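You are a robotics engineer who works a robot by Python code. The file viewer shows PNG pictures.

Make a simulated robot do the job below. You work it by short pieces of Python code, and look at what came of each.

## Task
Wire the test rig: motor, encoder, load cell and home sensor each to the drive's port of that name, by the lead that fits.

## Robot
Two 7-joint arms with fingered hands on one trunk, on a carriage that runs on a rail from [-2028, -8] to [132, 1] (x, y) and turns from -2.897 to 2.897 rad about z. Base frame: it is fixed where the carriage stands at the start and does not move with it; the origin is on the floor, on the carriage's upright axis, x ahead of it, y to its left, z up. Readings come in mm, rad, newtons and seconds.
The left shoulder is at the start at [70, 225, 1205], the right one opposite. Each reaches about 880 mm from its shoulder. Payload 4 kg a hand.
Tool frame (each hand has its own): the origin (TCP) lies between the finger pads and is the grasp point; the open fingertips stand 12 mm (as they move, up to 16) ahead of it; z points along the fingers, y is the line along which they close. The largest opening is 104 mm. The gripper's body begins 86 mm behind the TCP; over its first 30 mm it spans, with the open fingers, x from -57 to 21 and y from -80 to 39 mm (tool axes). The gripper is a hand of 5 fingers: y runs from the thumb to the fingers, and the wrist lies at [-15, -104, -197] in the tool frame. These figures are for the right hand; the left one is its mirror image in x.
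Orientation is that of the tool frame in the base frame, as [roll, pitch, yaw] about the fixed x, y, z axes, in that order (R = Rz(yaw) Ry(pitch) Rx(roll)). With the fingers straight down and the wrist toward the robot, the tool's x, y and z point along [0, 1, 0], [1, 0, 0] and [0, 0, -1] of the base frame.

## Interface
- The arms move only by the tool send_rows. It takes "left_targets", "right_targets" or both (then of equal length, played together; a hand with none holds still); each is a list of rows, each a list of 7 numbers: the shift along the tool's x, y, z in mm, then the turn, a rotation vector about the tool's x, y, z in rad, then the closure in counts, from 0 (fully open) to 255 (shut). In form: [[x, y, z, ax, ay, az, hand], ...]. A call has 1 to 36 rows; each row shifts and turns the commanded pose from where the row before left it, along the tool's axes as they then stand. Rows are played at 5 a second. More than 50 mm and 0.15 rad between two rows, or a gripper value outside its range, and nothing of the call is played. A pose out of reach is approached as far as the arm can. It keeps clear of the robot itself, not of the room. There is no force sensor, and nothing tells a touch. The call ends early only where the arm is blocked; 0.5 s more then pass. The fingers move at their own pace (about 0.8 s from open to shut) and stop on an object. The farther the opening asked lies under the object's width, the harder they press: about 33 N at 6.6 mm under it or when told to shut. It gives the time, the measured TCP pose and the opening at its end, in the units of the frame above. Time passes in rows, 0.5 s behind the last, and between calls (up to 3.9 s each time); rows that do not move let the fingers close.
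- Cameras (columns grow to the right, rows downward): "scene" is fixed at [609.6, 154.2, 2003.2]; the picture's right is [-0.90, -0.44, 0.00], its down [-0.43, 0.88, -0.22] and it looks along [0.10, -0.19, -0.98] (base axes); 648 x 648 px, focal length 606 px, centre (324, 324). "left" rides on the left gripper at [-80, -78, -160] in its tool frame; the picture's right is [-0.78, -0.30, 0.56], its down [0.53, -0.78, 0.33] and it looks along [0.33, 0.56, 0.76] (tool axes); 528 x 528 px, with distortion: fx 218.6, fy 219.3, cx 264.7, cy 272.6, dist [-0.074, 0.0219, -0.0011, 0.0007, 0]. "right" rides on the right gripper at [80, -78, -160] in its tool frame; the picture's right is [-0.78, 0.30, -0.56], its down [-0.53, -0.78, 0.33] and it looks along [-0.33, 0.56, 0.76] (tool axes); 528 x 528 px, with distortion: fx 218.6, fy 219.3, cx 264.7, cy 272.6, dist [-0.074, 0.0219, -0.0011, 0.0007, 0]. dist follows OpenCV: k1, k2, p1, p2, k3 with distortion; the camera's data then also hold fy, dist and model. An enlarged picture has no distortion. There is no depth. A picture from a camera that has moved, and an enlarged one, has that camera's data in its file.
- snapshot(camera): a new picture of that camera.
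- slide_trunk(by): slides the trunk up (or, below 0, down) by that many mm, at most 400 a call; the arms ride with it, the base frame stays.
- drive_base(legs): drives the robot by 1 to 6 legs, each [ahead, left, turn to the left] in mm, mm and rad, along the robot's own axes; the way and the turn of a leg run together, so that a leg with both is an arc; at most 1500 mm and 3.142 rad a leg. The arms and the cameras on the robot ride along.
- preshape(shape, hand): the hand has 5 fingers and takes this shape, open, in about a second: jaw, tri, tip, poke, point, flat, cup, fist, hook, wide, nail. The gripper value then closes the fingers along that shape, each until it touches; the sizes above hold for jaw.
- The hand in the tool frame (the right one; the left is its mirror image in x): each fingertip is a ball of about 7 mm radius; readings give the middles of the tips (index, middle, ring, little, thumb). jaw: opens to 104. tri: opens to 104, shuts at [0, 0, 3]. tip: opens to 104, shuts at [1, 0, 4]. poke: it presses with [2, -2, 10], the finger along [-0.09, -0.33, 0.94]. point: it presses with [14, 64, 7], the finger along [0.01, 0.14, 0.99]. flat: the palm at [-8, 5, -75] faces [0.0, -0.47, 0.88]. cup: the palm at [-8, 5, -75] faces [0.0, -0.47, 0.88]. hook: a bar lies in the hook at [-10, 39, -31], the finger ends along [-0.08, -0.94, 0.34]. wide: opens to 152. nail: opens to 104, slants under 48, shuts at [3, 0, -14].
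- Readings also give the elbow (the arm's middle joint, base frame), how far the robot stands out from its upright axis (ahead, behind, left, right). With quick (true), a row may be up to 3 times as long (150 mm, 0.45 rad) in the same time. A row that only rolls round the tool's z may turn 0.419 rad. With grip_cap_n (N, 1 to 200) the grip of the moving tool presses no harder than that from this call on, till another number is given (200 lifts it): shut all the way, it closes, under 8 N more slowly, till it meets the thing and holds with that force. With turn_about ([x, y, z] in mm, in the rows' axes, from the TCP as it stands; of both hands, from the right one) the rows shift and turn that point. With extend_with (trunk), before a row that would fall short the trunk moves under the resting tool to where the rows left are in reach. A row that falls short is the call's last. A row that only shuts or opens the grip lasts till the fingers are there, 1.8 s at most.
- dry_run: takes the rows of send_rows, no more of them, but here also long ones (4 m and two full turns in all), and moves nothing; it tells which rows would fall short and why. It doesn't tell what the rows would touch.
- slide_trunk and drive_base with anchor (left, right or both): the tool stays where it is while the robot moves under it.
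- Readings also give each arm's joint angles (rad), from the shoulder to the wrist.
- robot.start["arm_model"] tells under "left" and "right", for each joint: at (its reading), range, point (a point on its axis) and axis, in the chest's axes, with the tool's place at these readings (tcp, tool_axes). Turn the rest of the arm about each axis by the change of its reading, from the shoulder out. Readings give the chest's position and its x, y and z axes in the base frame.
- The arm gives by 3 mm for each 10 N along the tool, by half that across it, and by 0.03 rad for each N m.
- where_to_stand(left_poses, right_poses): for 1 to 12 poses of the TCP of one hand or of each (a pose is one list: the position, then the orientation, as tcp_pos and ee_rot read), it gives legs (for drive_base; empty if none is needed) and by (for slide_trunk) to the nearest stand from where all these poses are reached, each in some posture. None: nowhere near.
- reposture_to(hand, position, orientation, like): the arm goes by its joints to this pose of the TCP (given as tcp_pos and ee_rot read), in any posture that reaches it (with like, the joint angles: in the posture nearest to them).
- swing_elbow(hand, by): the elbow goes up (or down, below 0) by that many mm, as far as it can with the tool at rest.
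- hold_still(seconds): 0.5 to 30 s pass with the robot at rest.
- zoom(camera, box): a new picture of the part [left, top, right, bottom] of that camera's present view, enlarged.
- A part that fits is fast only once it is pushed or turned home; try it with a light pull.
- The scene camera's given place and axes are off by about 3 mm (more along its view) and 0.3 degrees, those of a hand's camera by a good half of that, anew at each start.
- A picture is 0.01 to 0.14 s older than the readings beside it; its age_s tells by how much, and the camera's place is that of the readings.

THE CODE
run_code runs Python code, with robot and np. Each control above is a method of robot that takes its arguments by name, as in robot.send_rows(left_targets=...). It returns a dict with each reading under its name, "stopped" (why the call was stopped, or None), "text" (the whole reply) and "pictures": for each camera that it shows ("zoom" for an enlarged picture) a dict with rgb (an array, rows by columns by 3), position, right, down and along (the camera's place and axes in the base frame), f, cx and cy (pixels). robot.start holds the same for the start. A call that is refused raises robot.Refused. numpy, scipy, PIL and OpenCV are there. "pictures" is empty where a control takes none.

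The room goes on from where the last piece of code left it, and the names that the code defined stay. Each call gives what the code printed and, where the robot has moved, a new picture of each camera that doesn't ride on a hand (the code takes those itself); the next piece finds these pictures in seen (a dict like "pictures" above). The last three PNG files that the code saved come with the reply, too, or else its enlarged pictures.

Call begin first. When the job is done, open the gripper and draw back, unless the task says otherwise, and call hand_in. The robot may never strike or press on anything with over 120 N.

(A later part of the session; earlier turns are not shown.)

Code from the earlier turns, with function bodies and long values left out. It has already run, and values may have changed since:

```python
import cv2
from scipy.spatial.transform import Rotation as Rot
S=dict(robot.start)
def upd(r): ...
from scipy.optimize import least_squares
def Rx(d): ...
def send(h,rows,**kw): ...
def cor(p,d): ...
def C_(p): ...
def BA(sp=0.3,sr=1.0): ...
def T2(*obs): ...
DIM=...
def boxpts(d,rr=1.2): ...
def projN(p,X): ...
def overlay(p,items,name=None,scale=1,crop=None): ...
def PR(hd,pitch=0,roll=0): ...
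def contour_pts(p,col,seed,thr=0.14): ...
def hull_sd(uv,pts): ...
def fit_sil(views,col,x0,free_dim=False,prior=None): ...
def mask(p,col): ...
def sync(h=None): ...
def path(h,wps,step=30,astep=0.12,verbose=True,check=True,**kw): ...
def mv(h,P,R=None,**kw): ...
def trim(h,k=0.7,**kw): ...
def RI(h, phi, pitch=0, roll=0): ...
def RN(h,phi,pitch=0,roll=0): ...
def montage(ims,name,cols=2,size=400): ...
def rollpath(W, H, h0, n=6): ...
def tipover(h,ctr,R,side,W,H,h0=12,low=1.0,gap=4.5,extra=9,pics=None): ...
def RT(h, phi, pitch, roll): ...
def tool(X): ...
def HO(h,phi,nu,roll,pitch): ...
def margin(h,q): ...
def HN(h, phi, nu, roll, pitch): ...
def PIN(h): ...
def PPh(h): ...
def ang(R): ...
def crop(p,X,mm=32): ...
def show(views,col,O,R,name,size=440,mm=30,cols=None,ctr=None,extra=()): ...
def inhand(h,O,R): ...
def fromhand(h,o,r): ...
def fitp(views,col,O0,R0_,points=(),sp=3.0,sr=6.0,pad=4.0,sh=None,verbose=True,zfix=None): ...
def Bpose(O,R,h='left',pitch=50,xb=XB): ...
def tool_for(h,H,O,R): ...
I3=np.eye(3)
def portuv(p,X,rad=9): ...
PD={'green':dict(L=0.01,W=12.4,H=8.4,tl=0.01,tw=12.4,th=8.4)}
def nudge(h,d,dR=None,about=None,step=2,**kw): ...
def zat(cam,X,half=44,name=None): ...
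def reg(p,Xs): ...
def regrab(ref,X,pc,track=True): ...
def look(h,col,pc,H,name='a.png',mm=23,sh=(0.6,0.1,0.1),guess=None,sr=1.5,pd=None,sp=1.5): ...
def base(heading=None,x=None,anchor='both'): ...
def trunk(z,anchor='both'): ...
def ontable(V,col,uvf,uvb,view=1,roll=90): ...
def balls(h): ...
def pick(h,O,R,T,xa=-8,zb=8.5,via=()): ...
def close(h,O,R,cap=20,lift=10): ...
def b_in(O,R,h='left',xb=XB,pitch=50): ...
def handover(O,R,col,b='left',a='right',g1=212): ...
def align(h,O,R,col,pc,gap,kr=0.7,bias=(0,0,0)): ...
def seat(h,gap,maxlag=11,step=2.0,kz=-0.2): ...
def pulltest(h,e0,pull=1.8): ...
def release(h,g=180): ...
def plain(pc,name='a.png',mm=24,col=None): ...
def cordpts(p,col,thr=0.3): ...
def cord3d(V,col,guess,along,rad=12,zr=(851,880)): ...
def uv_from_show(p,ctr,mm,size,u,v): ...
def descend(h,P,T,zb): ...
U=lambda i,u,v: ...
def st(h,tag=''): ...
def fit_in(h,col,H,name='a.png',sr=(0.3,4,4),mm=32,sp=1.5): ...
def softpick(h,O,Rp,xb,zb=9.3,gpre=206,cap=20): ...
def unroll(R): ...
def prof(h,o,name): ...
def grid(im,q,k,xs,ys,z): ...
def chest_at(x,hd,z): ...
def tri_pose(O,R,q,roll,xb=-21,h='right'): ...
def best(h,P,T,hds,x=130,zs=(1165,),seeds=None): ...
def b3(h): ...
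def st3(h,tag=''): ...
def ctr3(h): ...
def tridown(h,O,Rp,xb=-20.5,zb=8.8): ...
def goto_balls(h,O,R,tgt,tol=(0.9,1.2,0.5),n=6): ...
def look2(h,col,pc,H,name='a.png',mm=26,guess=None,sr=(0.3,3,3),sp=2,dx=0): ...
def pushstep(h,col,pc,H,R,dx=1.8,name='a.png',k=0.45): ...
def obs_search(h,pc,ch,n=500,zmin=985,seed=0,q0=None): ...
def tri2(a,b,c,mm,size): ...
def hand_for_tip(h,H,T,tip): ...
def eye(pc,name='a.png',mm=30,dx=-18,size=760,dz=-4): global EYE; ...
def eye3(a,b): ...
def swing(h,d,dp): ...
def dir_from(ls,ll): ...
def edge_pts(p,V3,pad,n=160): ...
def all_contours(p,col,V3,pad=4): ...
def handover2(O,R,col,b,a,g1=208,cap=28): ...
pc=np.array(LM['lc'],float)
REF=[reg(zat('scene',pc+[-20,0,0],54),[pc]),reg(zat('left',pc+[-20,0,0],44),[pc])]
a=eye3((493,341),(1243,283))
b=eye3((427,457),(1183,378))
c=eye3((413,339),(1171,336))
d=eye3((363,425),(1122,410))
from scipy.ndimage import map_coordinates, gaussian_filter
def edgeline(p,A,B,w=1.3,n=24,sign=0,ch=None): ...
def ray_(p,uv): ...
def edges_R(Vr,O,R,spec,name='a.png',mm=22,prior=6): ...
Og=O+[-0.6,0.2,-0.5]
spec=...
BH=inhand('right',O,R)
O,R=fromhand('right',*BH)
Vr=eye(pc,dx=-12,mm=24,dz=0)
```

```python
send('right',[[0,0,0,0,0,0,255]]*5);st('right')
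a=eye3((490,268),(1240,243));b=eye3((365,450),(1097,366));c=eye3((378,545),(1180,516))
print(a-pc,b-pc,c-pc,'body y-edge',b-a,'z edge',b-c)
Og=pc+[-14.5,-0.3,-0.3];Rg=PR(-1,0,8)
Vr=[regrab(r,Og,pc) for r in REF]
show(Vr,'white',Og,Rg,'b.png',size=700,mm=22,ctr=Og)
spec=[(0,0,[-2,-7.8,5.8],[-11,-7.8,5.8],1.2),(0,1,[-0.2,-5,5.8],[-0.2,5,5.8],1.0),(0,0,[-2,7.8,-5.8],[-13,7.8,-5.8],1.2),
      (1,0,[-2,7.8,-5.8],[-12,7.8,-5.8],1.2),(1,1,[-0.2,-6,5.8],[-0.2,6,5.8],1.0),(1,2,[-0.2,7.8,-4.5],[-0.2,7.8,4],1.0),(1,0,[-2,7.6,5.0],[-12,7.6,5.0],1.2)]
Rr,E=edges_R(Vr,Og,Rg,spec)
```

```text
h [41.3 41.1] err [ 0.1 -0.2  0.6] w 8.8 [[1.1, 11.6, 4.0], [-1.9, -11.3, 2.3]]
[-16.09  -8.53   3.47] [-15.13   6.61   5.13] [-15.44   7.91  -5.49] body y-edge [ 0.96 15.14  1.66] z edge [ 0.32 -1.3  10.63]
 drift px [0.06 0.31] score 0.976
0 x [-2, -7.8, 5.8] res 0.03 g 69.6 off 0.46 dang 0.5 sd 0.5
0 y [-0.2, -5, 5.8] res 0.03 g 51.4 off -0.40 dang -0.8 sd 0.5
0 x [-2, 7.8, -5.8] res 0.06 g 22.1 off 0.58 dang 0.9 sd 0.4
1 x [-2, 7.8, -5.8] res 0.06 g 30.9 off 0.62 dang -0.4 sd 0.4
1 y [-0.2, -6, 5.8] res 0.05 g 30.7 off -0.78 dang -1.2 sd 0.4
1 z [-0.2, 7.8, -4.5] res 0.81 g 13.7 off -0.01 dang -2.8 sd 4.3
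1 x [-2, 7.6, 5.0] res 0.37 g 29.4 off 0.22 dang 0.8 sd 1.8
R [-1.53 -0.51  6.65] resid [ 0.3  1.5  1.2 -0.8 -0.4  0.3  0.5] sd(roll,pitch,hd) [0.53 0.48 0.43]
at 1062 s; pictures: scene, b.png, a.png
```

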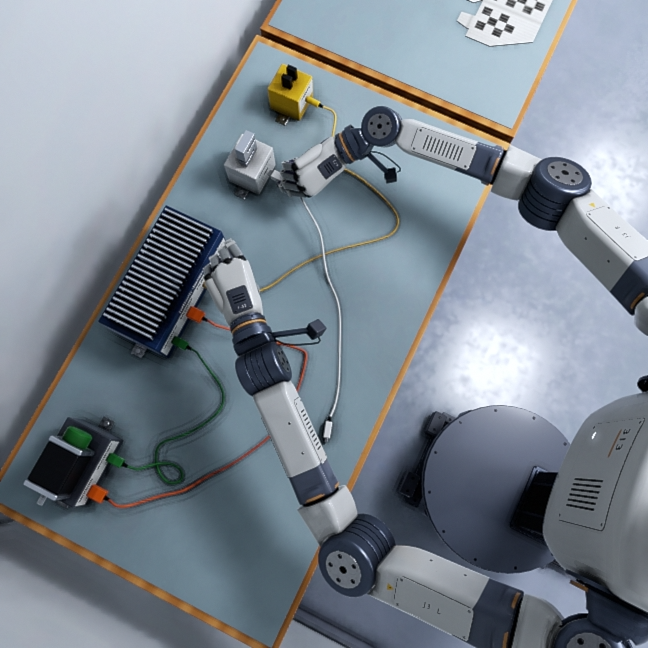

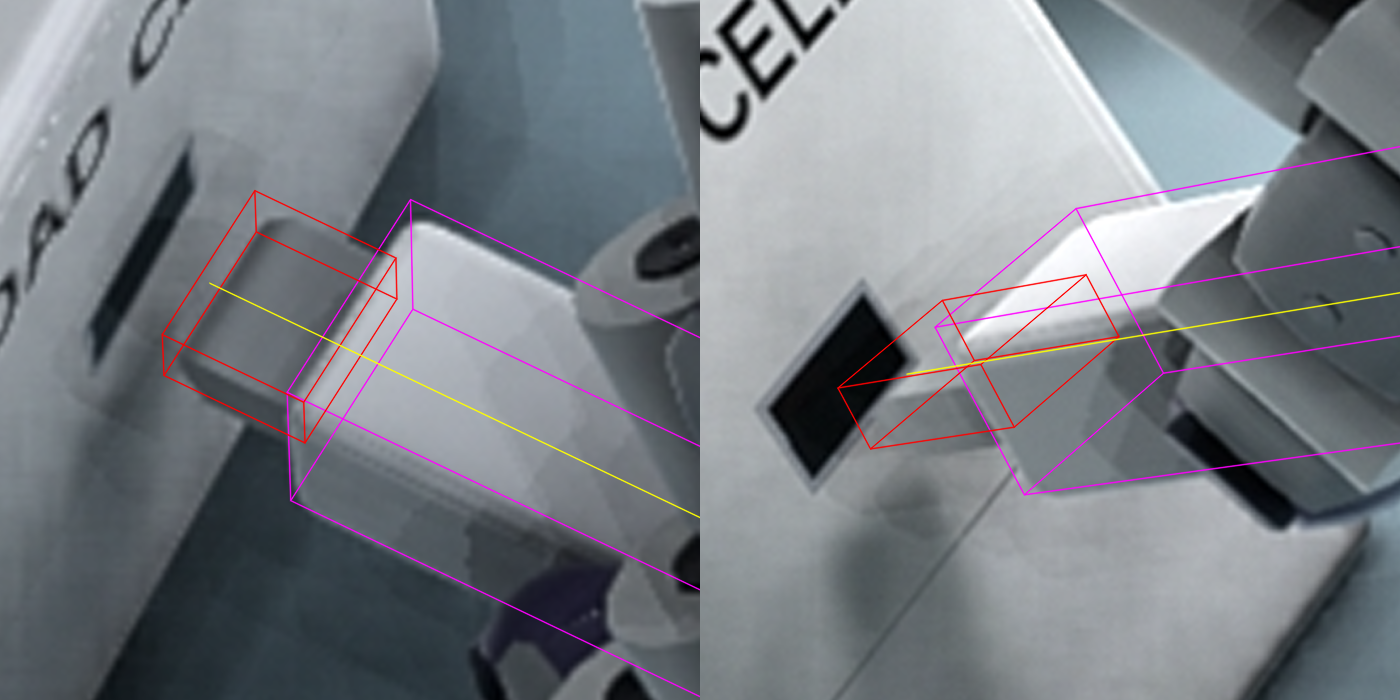

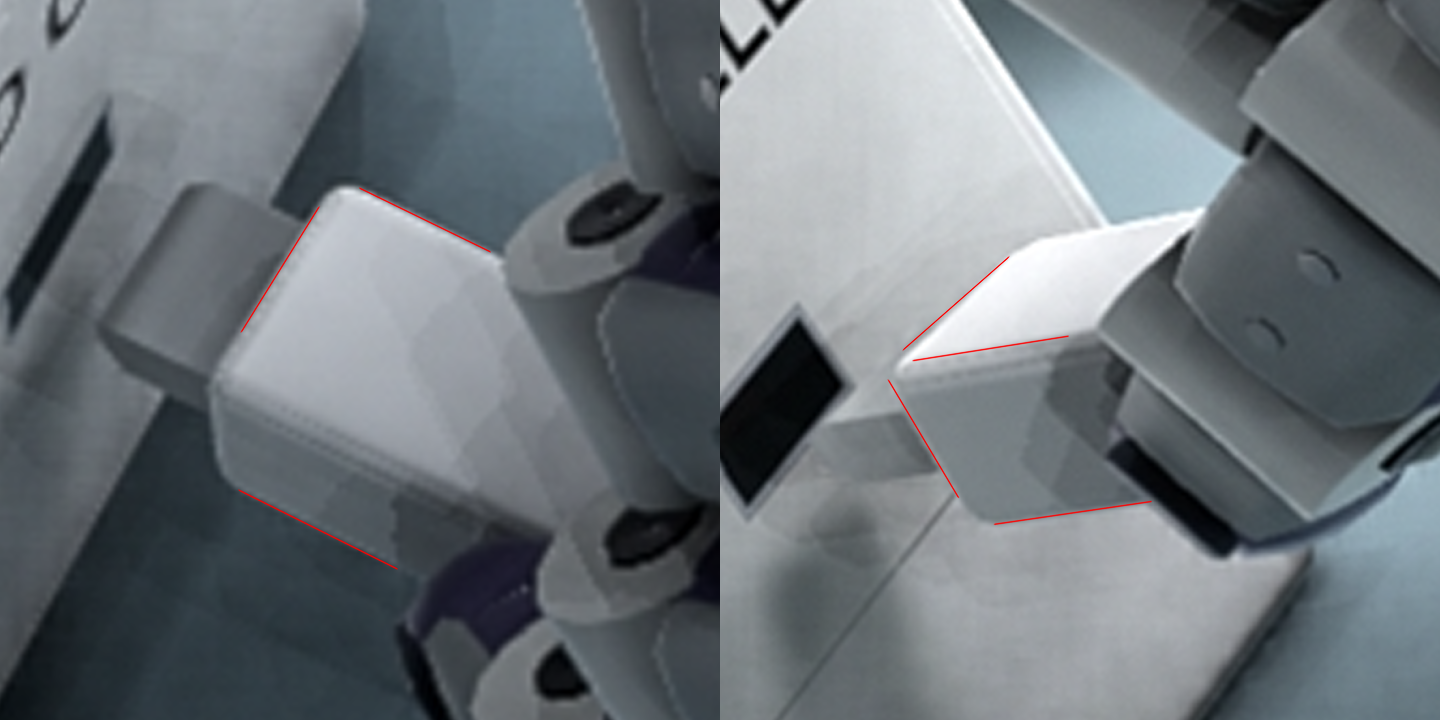

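```python
def wfit(Vr,O,R,use='abcdef',name='a.png',mm=22,w=1.2,r=1.2,it=2,pc=None,xl=(11,12,12,11),quiet=False):
    # silhouette edges of the white body as tangents of its rounded corners
    hy,hz=8-r,6-r
    ED={'a':(0,[-2.2,-hy,hz],[-xl[0],-hy,hz]),'b':(0,[-r,-5,hz],[-r,5,hz]),'c':(0,[-2.2,hy,-hz],[-xl[1],hy,-hz]),
        'd':(1,[-2.2,hy,-hz],[-xl[2],hy,-hz]),'e':(1,[-r,-5.5,hz],[-r,5.5,hz]),'f':(1,[-2.5,-hy,hz],[-xl[3],-hy,hz]),'g':(1,[-r,hy,-4],[-r,hy,-2.4])}
    O0,R0_=O.copy(),R.copy()
    for k in range(it):
        L=[];E=[]
        for key in use:
            i,A,B=ED[key];A=np.array(A,float);B=np.array(B,float);q=C_(Vr[i]);Aw,Bw=O+R@A,O+R@B
            n=np.cross(Aw-q['position'],Bw-q['position']);n/=np.linalg.norm(n)
            if n@(O+R@[-10,0,0]-Aw)>0: n=-n
            e,res,g,off,da,pts=edgeline(Vr[i],Aw+r*n,Bw+r*n,w if k==0 else 0.6)
            m=np.cross(ray_(Vr[i],e[0]),ray_(Vr[i],e[1]));m/=np.linalg.norm(m);m*=np.sign(m@n)
            L.append((m,q['position'],A,B,max(res,0.08)));E.append((i,e))
            if k==it-1 and not quiet: print(key,'res %.2f g %.0f'%(res,g),end='; ')
        def f(x):
            Oo=O0+x[:3];Rr=R0_@Rot.from_rotvec(np.radians(x[3:])).as_matrix();o=[]
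            for m,c,A,B,res in L:
                a=m@(Oo+Rr@A-c)+r;b=m@(Oo+Rr@B-c)+r
                o+=[(a+b)/2/(0.15+res*0.3),(a-b)/(res*1.2)]
            return np.r_[o,x[:3]/3,x[3:]/6]
        s=least_squares(f,np.zeros(6),loss='soft_l1');O=O0+s.x[:3];R=R0_@Rot.from_rotvec(np.radians(s.x[3:])).as_matrix()
    print('\nO-pc' if pc is not None else 'O',O-(pc if pc is not None else 0),'ang',ang(R),'resid',s.fun[:-6].round(1))
    out=[]
    for i,p in enumerate(Vr):
        uv,rr=crop(p,O+R@[-2,0,0],mm);size=720;k=size/(2*rr);M=np.array([[k,0,size/2-k*uv[0]],[0,k,size/2-k*uv[1]]])
        im=cv2.warpAffine(np.ascontiguousarray(p['rgb']),M,(size,size),flags=cv2.INTER_CUBIC)
        for j,e in E:
            if j==i:
                ee=e*k+M[:,2];cv2.line(im,tuple((ee[0]*16).astype(int)),tuple((ee[1]*16).astype(int)),(255,0,0),1,cv2.LINE_AA,4)
        for X in ([9,6,2.25],[9,-6,2.25],[9,6,-2.25],[0,6,2.25],[0,6,-2.25]):
            u=projN(C_(p),[O+R@np.array(X,float)])[0]*k+M[:,2];cv2.circle(im,tuple((u*16).astype(int)),40,(0,255,0),-1,cv2.LINE_AA,4)
        out.append(im)
    montage(out,name,len(out),720);return O,R
O,R=wfit(Vr,pc+[-15.2,-0.5,-0.8],Rr,use='abcde',pc=pc)
```

```text
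a res 0.01 g 68; b res 0.03 g 50; c res 0.03 g 22; d res 0.14 g 36; e res 0.02 g 36; 
O-pc [-14.77  -0.08  -0.89] ang [-1.46  0.32  5.03] resid [-0.7 -0.  -0.3 -0.4 -1.6  0.5  0.7 -0.2  0.6 -0.1]
at 1062 s; pictures: a.png
```

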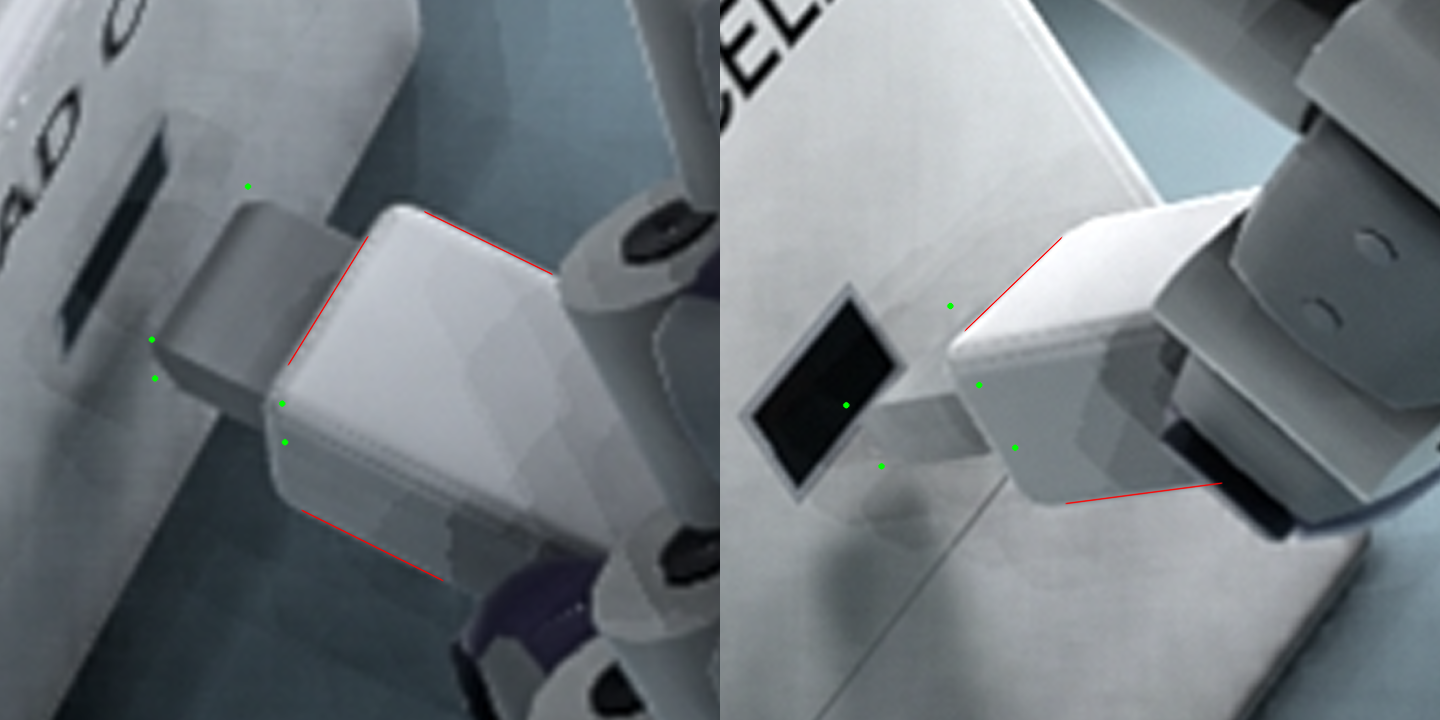

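```python
BH=inhand('right',O,R)
align('right',O,R,'white',pc,1.5,kr=0.7);send('right',[[0,0,0,0,0,0,255]]*3);st('right')
O,R=fromhand('right',*BH);print(O-pc,ang(R))
Vr=[regrab(r,O,pc) for r in REF]
O,R=wfit(Vr,O,R,use='abcde',pc=pc,xl=(10,12,10,10))
```

```text
right at [ 918.5 -294.8  892.2] err [-0.08  1.96 -0.92] rot [-0.06  0.01  0.24] w 8.8 elb [ 453. -408. 1049.] j6 -0.822
 h [41.5 42.7] err [-0.2  0.1  0.3] w 8.8 [[1.1, 11.6, 4.0], [-2.7, -12.4, 2.8]]
[-11.81   0.32  -0.26] [-0.41  0.18  2.04]
 drift px [-0.24  0.44] score 0.955
a res 0.02 g 79; b res 0.09 g 46; c res 0.05 g 26; d res 0.08 g 28; e res 0.23 g 39; 
O-pc [-11.23   1.19   0.63] ang [ 1.4  -0.56  3.35] resid [-0.6  0.2 -0.1 -0.5 -0.7  0.7  0.1 -0.3  0.1  0.1]
at 1064 s; pictures: scene, a.png
```

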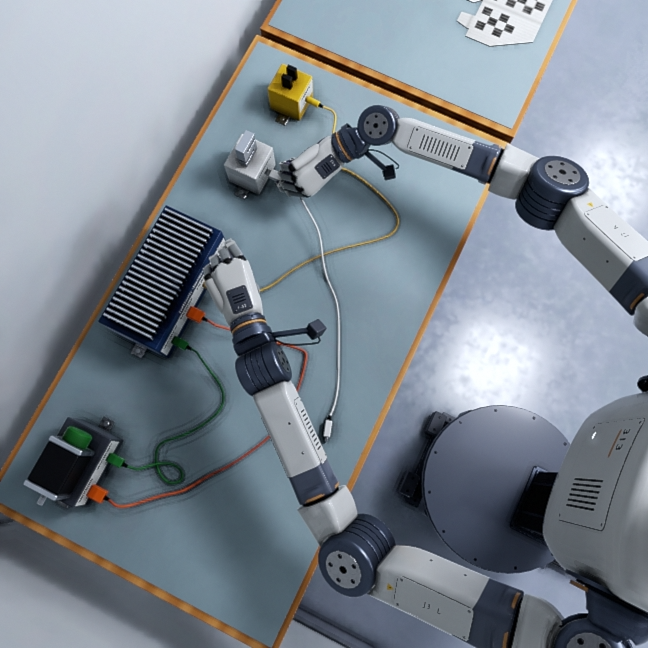

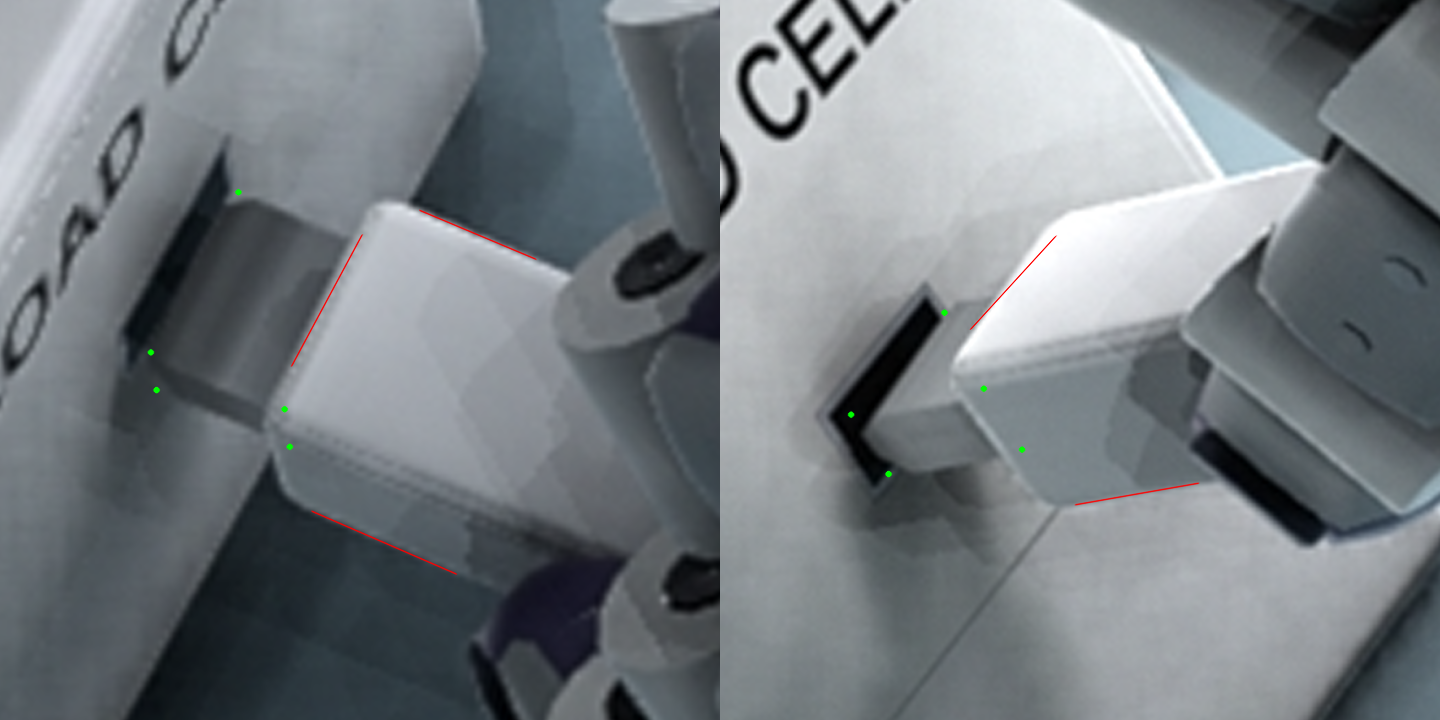

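```python
BH=inhand('right',O,R)
align('right',O,R,'white',pc,1.0,kr=0.7);st('right')
O,R=fromhand('right',*BH);print(O-pc,ang(R))
e=pc-O;nudge('right',[2.5,0.6*e[1],0.6*e[2]],step=0.8);st('right')
O,R=fromhand('right',*BH);print(O-pc,ang(R))
Vr=[regrab(r,O,pc) for r in REF]
O,R=wfit(Vr,O,R,use='abcde',pc=pc,xl=(10,12,10,10))
```

```text
right at [ 919.3 -297.   893.1] err [0.55 0.45 0.69] rot [ 0.07 -0.11 -0.02] w 8.7 elb [ 453. -414. 1050.] j6 -0.768
 h [40.7 46. ] err [0.6 0.5 0.7] w 8.7 [[1.1, 11.6, 4.0], [-6.0, -11.7, 2.1]]
[-10.26   0.21   0.51] [ 0.23 -0.03  0.91]
right at [ 921.9 -296.9  891.7] err [ 0.65  0.68 -0.41] rot [ 0.07 -0.11 -0.02] w 8.7 elb [ 454. -413. 1050.] j6 -0.775
 h [39.3 42.6] err [ 0.7  0.7 -0.4] w 8.7 [[1.1, 11.6, 4.0], [-3.3, -12.0, 1.9]]
[-7.66  0.31 -0.89] [ 0.23 -0.03  0.91]
 drift px [0.16 0.13] score 0.979
a res 0.02 g 80; b res 0.05 g 47; c res 0.02 g 26; d res 0.06 g 35; e res 0.03 g 64; 
O-pc [-9.16  0.49  0.1 ] ang [ 2.26 -1.1  -7.23] resid [-0.7  0.2 -0.3  0.3 -1.4  0.1  0.4  0.1  0.5 -0.6]
at 1065 s; pictures: scene, a.png
```

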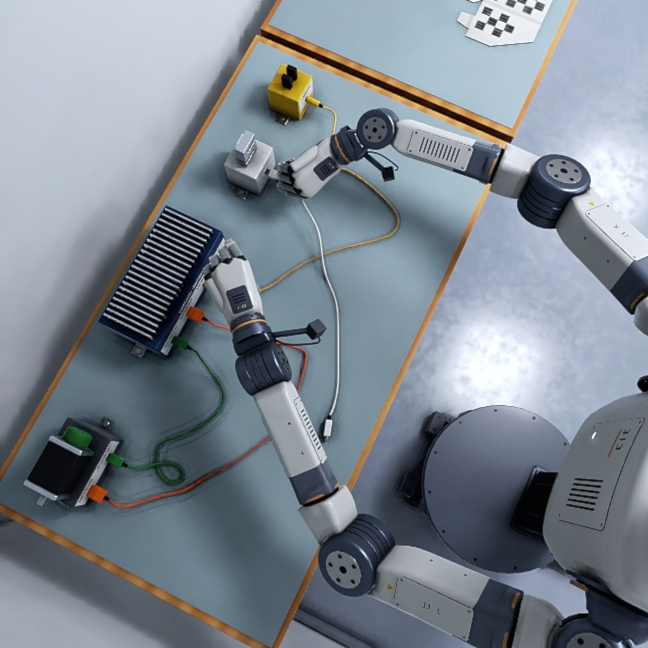

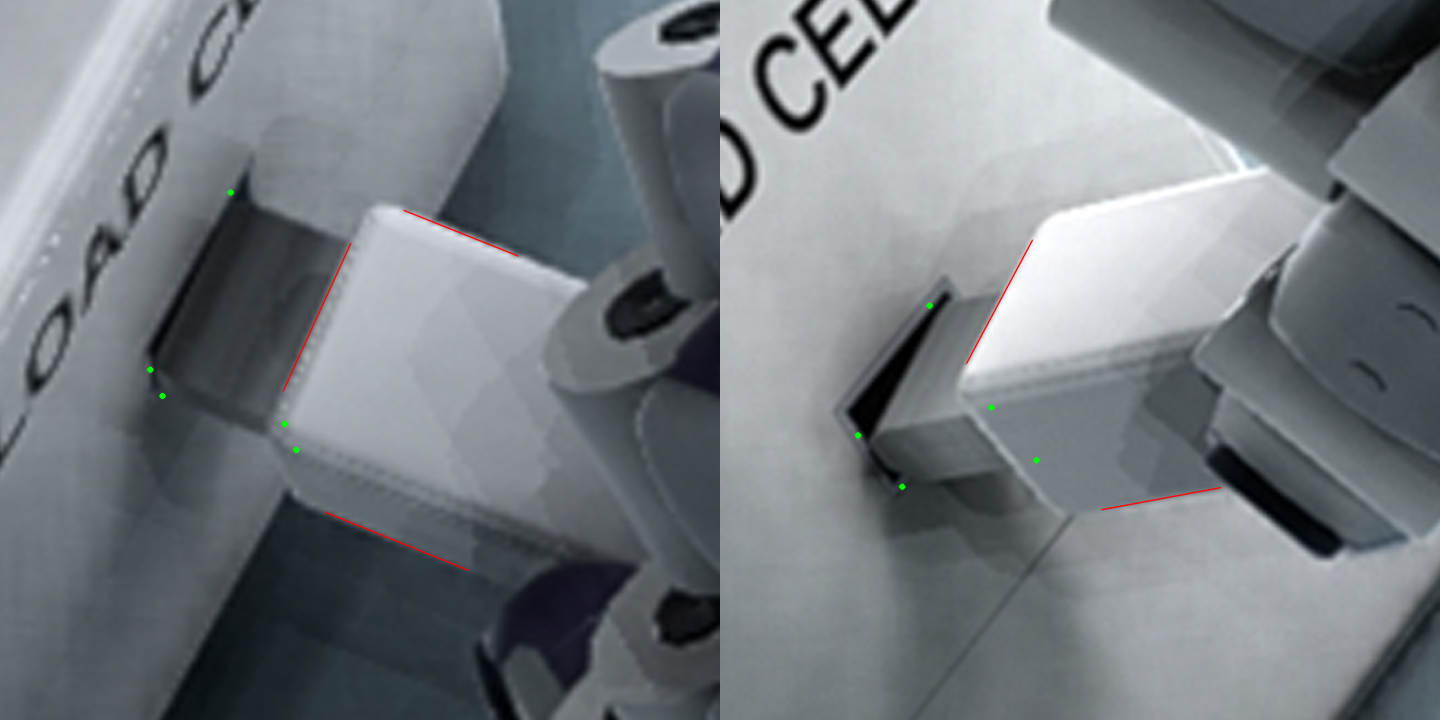

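```python
for i in range(8):
    r=upd(robot.hold_still(seconds=0.5));print(S.get('time'),S['right_fingertips'][0],S['right_fingertips'][4],S['right_width'],S['right_tcp_pos'])
Vr=[regrab(r,O,pc) for r in REF]
O,R=wfit(Vr,O,PR(1,-0.5,-3),use='abcde',pc=pc,xl=(10,12,10,10),it=3)
```

```text
None [1.1, 11.6, 4.0] [-3.3, -12.0, 1.9] 8.7 [921.9, -296.8, 891.9]
None [1.1, 11.6, 4.0] [-3.3, -12.0, 1.9] 8.7 [921.9, -296.8, 891.8]
None [1.1, 11.6, 4.0] [-3.3, -12.0, 1.9] 8.7 [921.9, -296.8, 891.8]
None [1.1, 11.6, 4.0] [-3.3, -12.0, 1.9] 8.7 [921.9, -296.9, 891.8]
None [1.1, 11.6, 4.0] [1.6, -13.3, 2.9] 8.9 [922.0, -297.2, 891.7]
None [1.1, 11.6, 4.0] [2.7, -11.8, 2.9] 8.9 [922.0, -297.1, 891.8]
None [1.1, 12.9, 4.0] [-0.9, -12.3, 2.9] 8.8 [922.0, -297.0, 891.8]
None [1.1, 12.9, 4.0] [-2.9, -12.0, 1.6] 8.9 [921.8, -297.2, 891.8]
 drift px [-0.4   0.72] score 0.943
a res 0.02 g 80; b res 0.11 g 50; c res 0.05 g 26; d res 0.05 g 25; e res 0.06 g 54; 
O-pc [-9.36 -0.79  0.44] ang [-0.57  0.92 -3.12] resid [-0.7  0.  -0.3 -0.6 -1.4  0.7  0.5 -0.1  0.5 -0.2]
at 1069 s; pictures: scene, a.png
```

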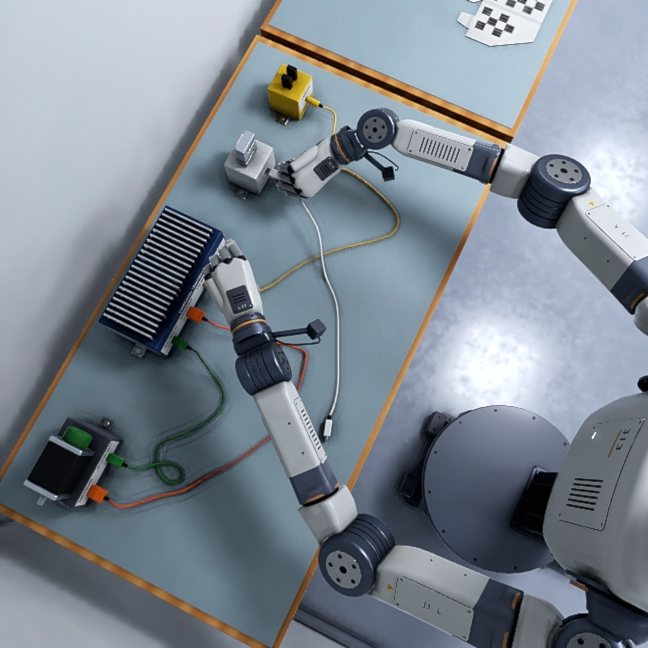

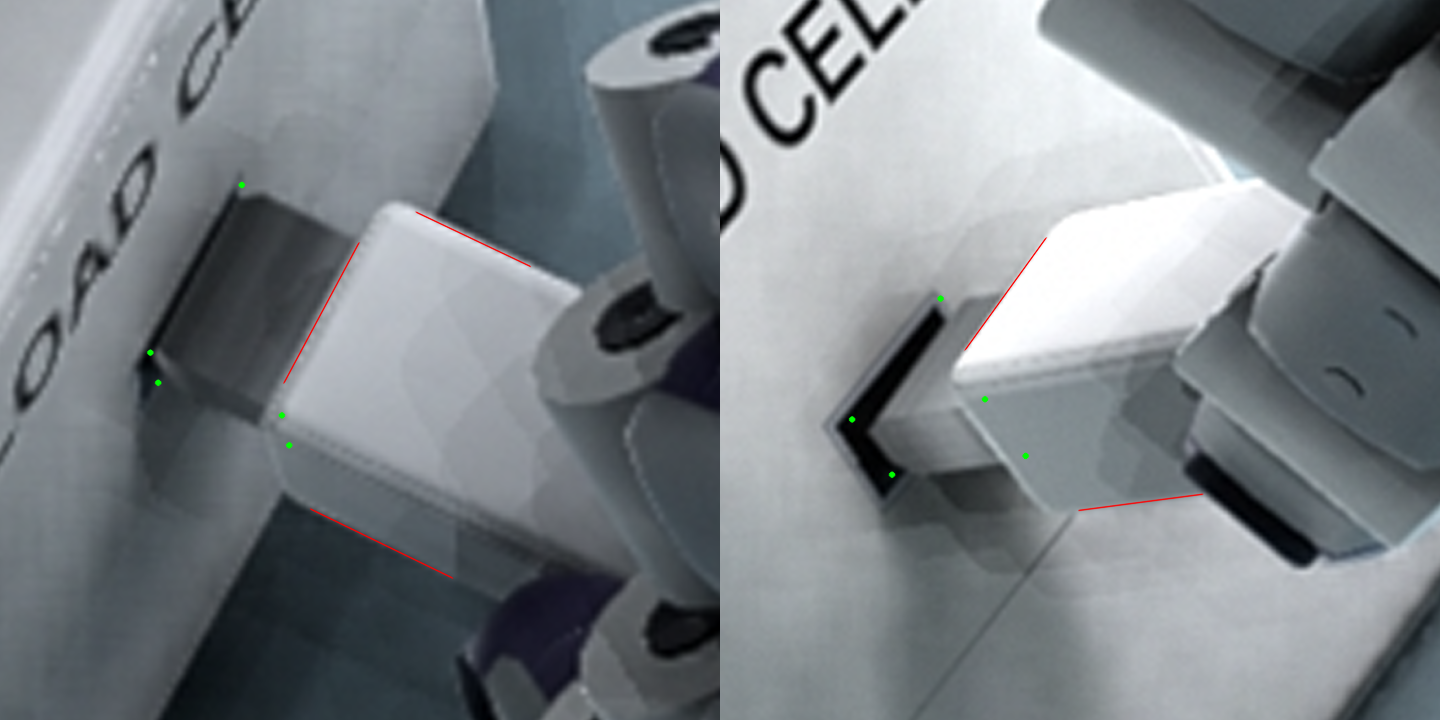

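```python
BH=inhand('right',O,R)
nudge('right',[1.2,0.6,-0.3],step=0.6);st('right')
nudge('right',[2.0,0.0,0.0],step=0.6);st('right')
O,R=fromhand('right',*BH);print(O-pc,ang(R))
Vr=[regrab(r,O,pc) for r in REF]
O,R=wfit(Vr,O,PR(0,0,-1),use='abcde',pc=pc,xl=(10,12,10,10),it=3)
```

```text
right at [ 921.6 -297.2  892.2] err [-0.85 -0.22  0.39] rot [ 0.07 -0.11 -0.14] w 8.8 elb [ 455. -411. 1049.] j6 -0.777
 h [39.9 43. ] err [-0.8 -0.2  0.4] w 8.8 [[1.1, 12.9, 4.0], [-2.9, -12.0, 1.6]]
right at [ 923.4 -297.3  892.8] err [-1.05 -0.32  0.99] rot [-0.03 -0.04  0.13] w 8.9 elb [ 453. -408. 1050.] j6 -0.785
 h [40.5 43.6] err [-1.  -0.3  1. ] w 8.9 [[1.1, 12.9, 4.0], [-2.9, -12.0, 1.6]]
[-7.77 -0.82  1.41] [-0.41  0.85 -3.22]
 drift px [-0.48  2.33] score 0.944
a res 0.03 g 76; b res 0.08 g 64; c res 0.06 g 26; d res 0.12 g 28; e res 0.07 g 76; 
O-pc [-7.53 -0.12  0.47] ang [-0.42 -0.44 -4.27] resid [-0.7  0.4 -0.3  0.2 -1.4  0.4  0.5  0.1  0.5 -0.4]
at 1071 s; pictures: scene, a.png
```

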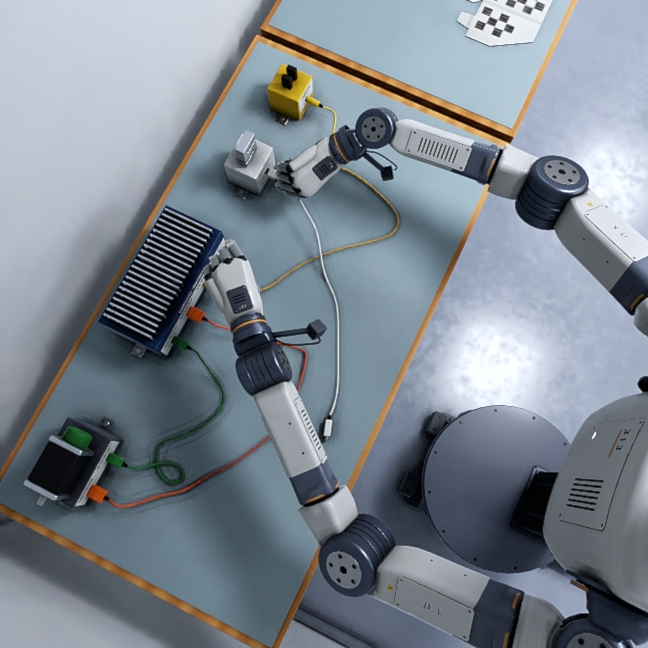

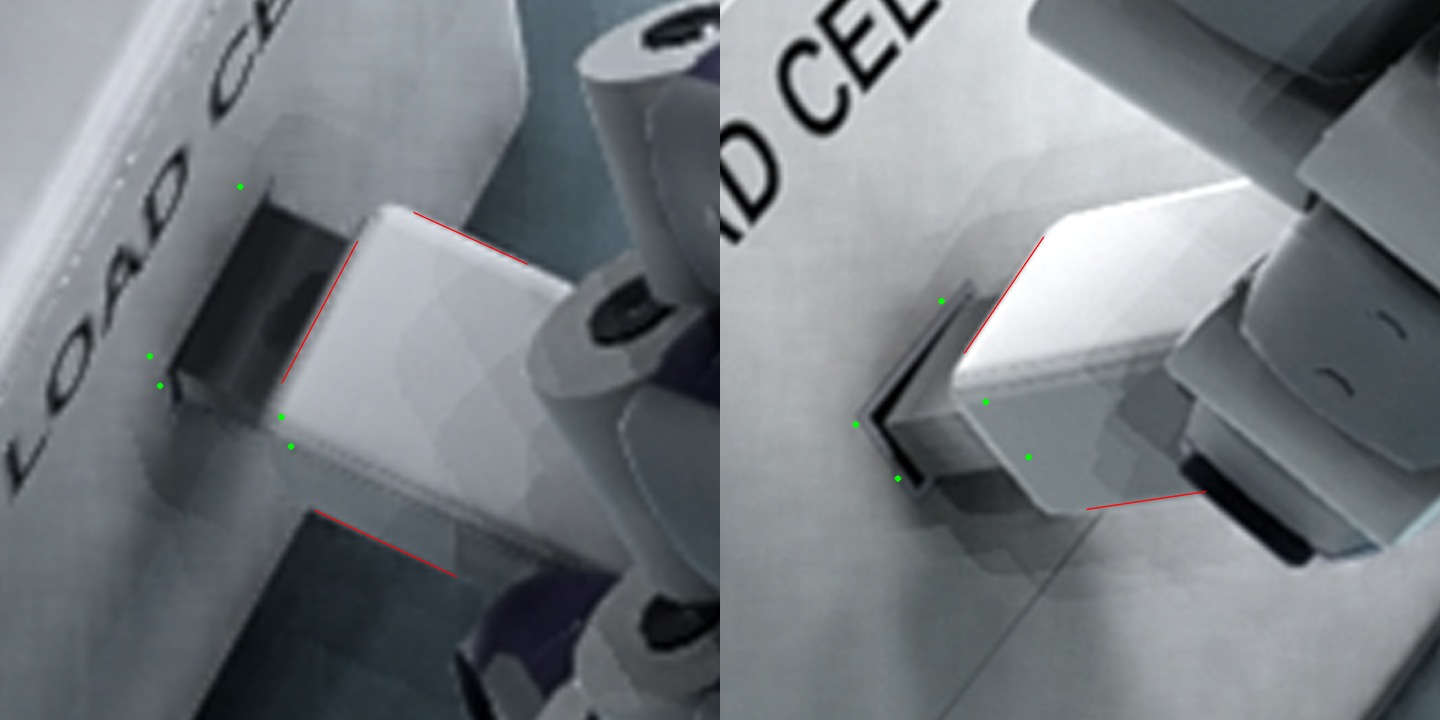

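```python
BH=inhand('right',O,R)
nudge('right',[1.0,0.0,-0.5],Rx(2.0),O,step=0.6);st('right')
nudge('right',[2.0,0.0,-0.2],step=0.6);st('right')
O,R=fromhand('right',*BH);print(O-pc,ang(R))
Vr=[regrab(r,O,pc,track=False) for r in REF]
O,R=wfit(Vr,O,PR(0,0,-1),use='abcde',pc=pc,xl=(10,12,10,10),it=3)
```

```text
right at [ 924.2 -297.   892.1] err [-1.25  0.03  0.85] rot [-0.16 -0.05 -0.02] w 8.9 elb [ 457. -403. 1049.] j6 -0.805
 h [40.2 42.5] err [-1.2  0.   0.8] w 8.9 [[1.1, 12.9, 4.0], [-2.9, -12.0, 1.6]]
right at [ 924.6 -296.7  889.9] err [-2.85  0.33 -1.15] rot [-0.01 -0.01  0.27] w 8.9 elb [ 462. -402. 1047.] j6 -0.815
 h [38.  40.3] err [-2.8  0.3 -1.2] w 8.9 [[1.1, 12.9, 4.0], [-2.9, -12.0, 1.6]]
[-6.33  0.62 -2.38] [-0.26 -0.48 -2.24]
a res 0.03 g 12; b res 0.03 g 61; c res 0.04 g 29; d res 0.18 g 27; e res 0.01 g 74; 
O-pc [-6.46  0.62 -0.52] ang [ 0.59  1.49 -1.76] resid [ 0.9  0.3  0.1 -0.3  1.2  0.4 -0.2 -0.1 -0.2  0.3]
at 1073 s; pictures: scene, a.png
```

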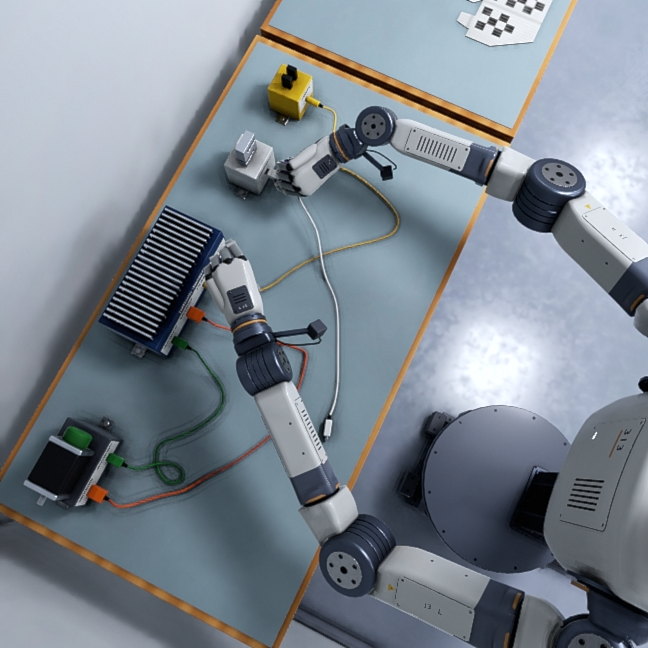

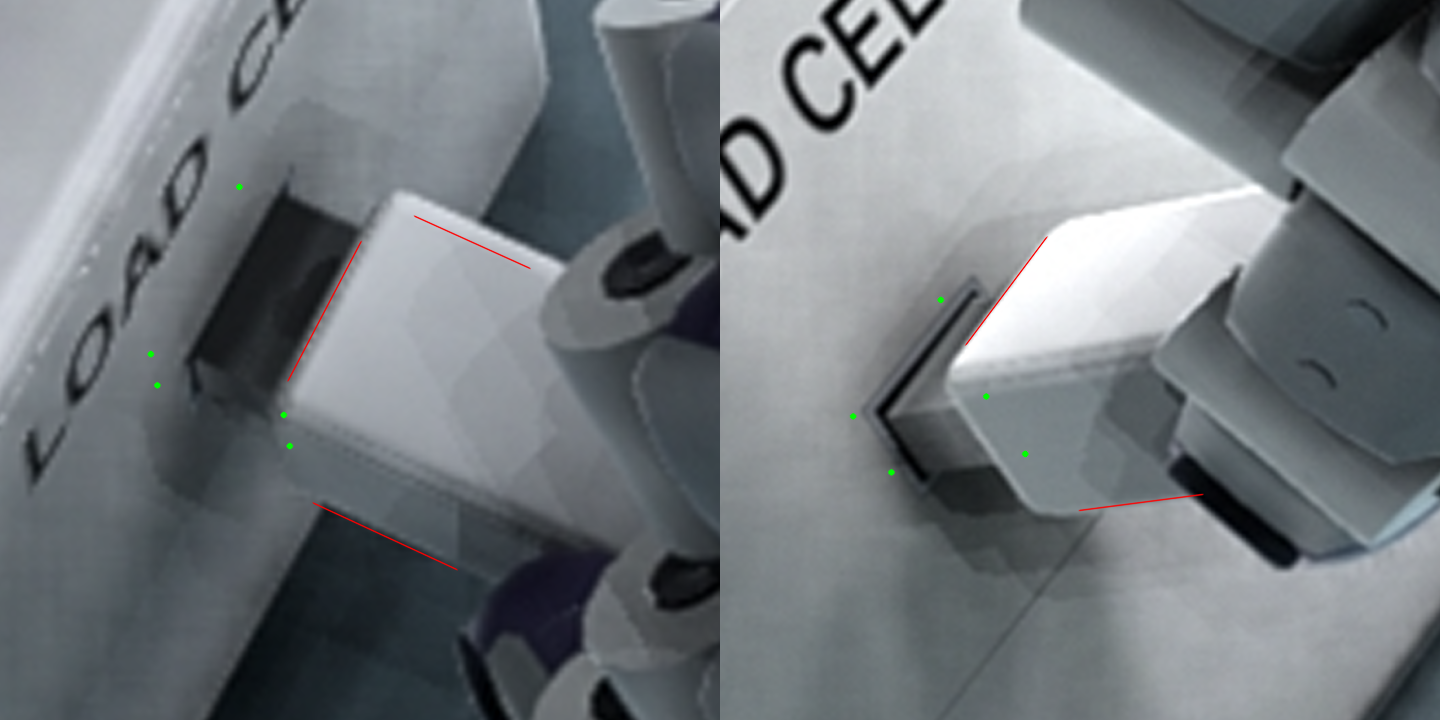

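```python
BH=inhand('right',O,R)
def wlook(R0_=I3,track=False,use='abcde',w=1.5,name='a.png'):
    global O,R,BH,Vr
    O,_=fromhand('right',*BH);O[1:]=pc[1:]+0.3*(O-pc)[1:]
    Vr=[regrab(r,O,pc,track=track) for r in REF]
    O,R=wfit(Vr,O,R0_,use=use,pc=pc,xl=(10,12,10,10),it=3,w=w,name=name);BH=inhand('right',O,R)
nudge('right',[1.8,0.0,0.8],step=0.6);st('right')
nudge('right',[1.5,0.0,0.0],step=0.6);st('right')
wlook()
```

```text
right at [ 925.  -297.8  892.5] err [-4.25 -0.77  0.65] rot [0.   0.04 0.32] w 8.9 elb [ 460. -401. 1047.] j6 -0.819
 h [40.6 42. ] err [-4.2 -0.8  0.6] w 8.9 [[1.1, 12.9, 4.0], [-2.1, -11.8, 2.1]]
right at [ 925.7 -297.8  892.5] err [-5.05 -0.77  0.65] rot [-0.1   0.11  0.42] w 8.9 elb [ 463. -400. 1050.] j6 -0.824
 h [40.6 42. ] err [-5.  -0.8  0.6] w 8.9 [[1.1, 12.9, 4.0], [-2.1, -11.8, 2.1]]
a res 0.03 g 48; b res 0.03 g 48; c res 0.04 g 24; d res 0.44 g 21; e res 0.06 g 77; 
O-pc [-4.87 -0.04 -0.76] ang [-1.26 -1.03 -1.88] resid [-1.5  0.4  0.1  0.2 -1.   0.3 -0.5 -0.5 -0.2 -0.2]
at 1075 s; pictures: scene, a.png
```

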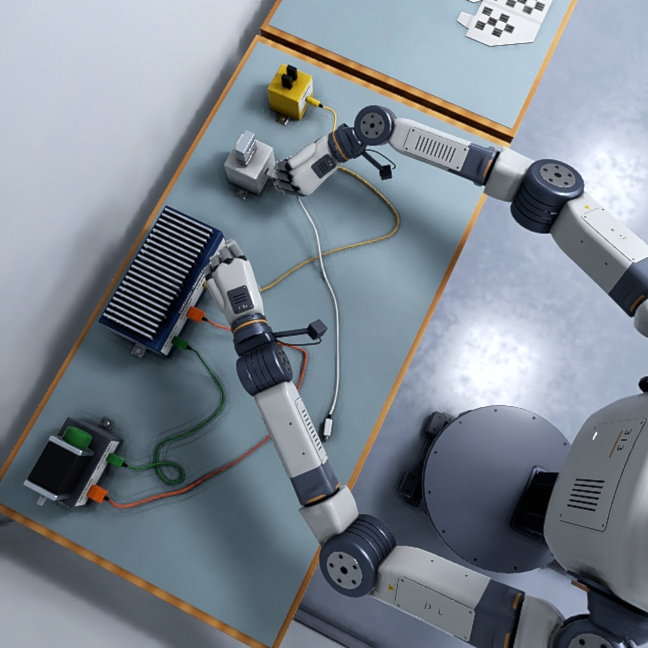

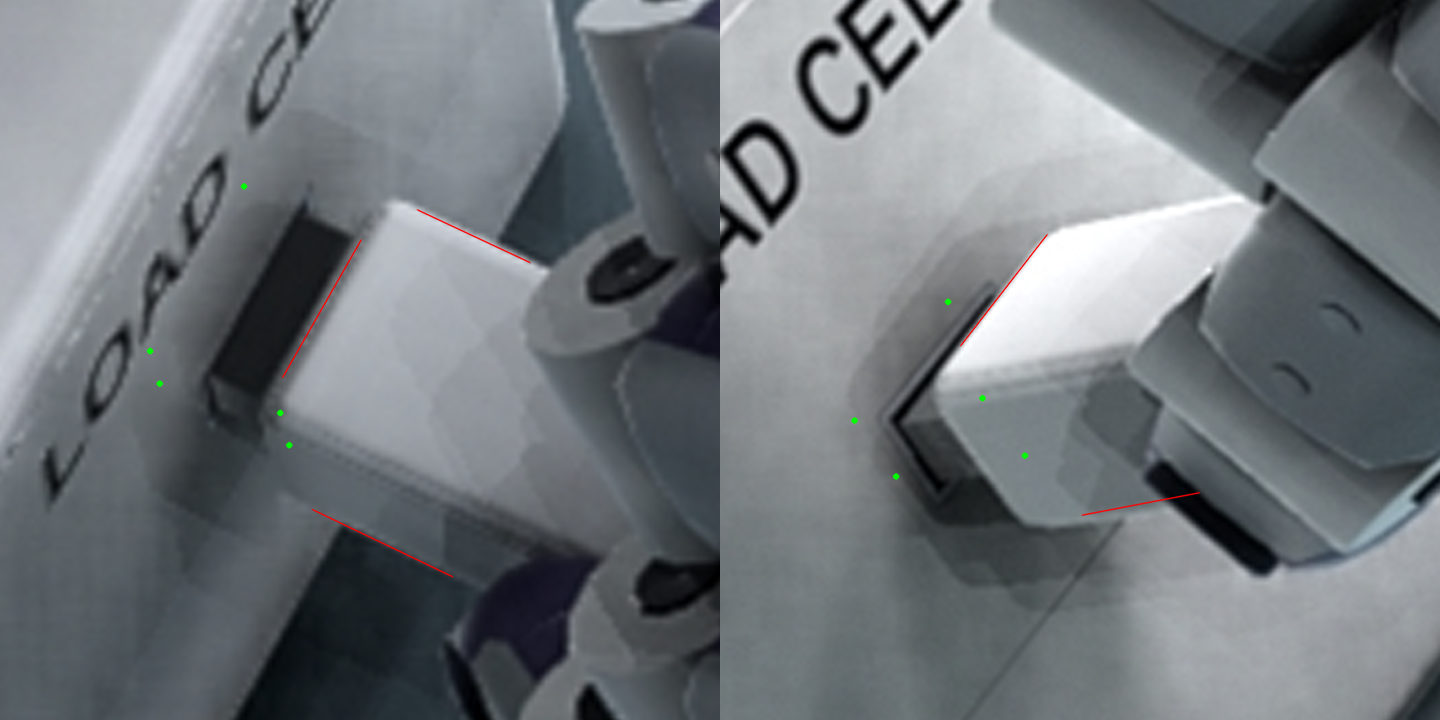

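```python
nudge('right',[1.6,0.2,-0.2],step=0.6);st('right')
nudge('right',[1.6,0.0,-0.2],step=0.6);st('right')
wlook()
```

```text
right at [ 926.6 -296.5  892.4] err [-5.75  0.33  0.75] rot [-0.1   0.11  0.42] w 8.9 elb [ 464. -398. 1050.] j6 -0.829
 h [40.5 41.9] err [-5.7  0.3  0.7] w 8.9 [[1.1, 12.9, 4.0], [-2.1, -11.8, 2.1]]
right at [ 931.1 -297.1  892.4] err [-2.85 -0.27  0.95] rot [-0.1   0.11  0.31] w 8.6 elb [ 466. -394. 1050.] j6 -0.836
 h [40.5 41.9] err [-2.8 -0.3  0.9] w 8.6 [[1.1, 12.9, 4.0], [-2.1, -11.8, 2.1]]
a res 0.02 g 36; b res 0.02 g 18; c res 0.13 g 9; d res 0.10 g 31; e res 0.02 g 66; 
O-pc [ 0.25 -0.32 -1.46] ang [-1.01  1.12 -1.78] resid [-1.6  0.3  0.3  0.1 -0.6  0.5 -0.8 -0.2 -0.6 -0.1]
at 1076 s; pictures: scene, a.png
```

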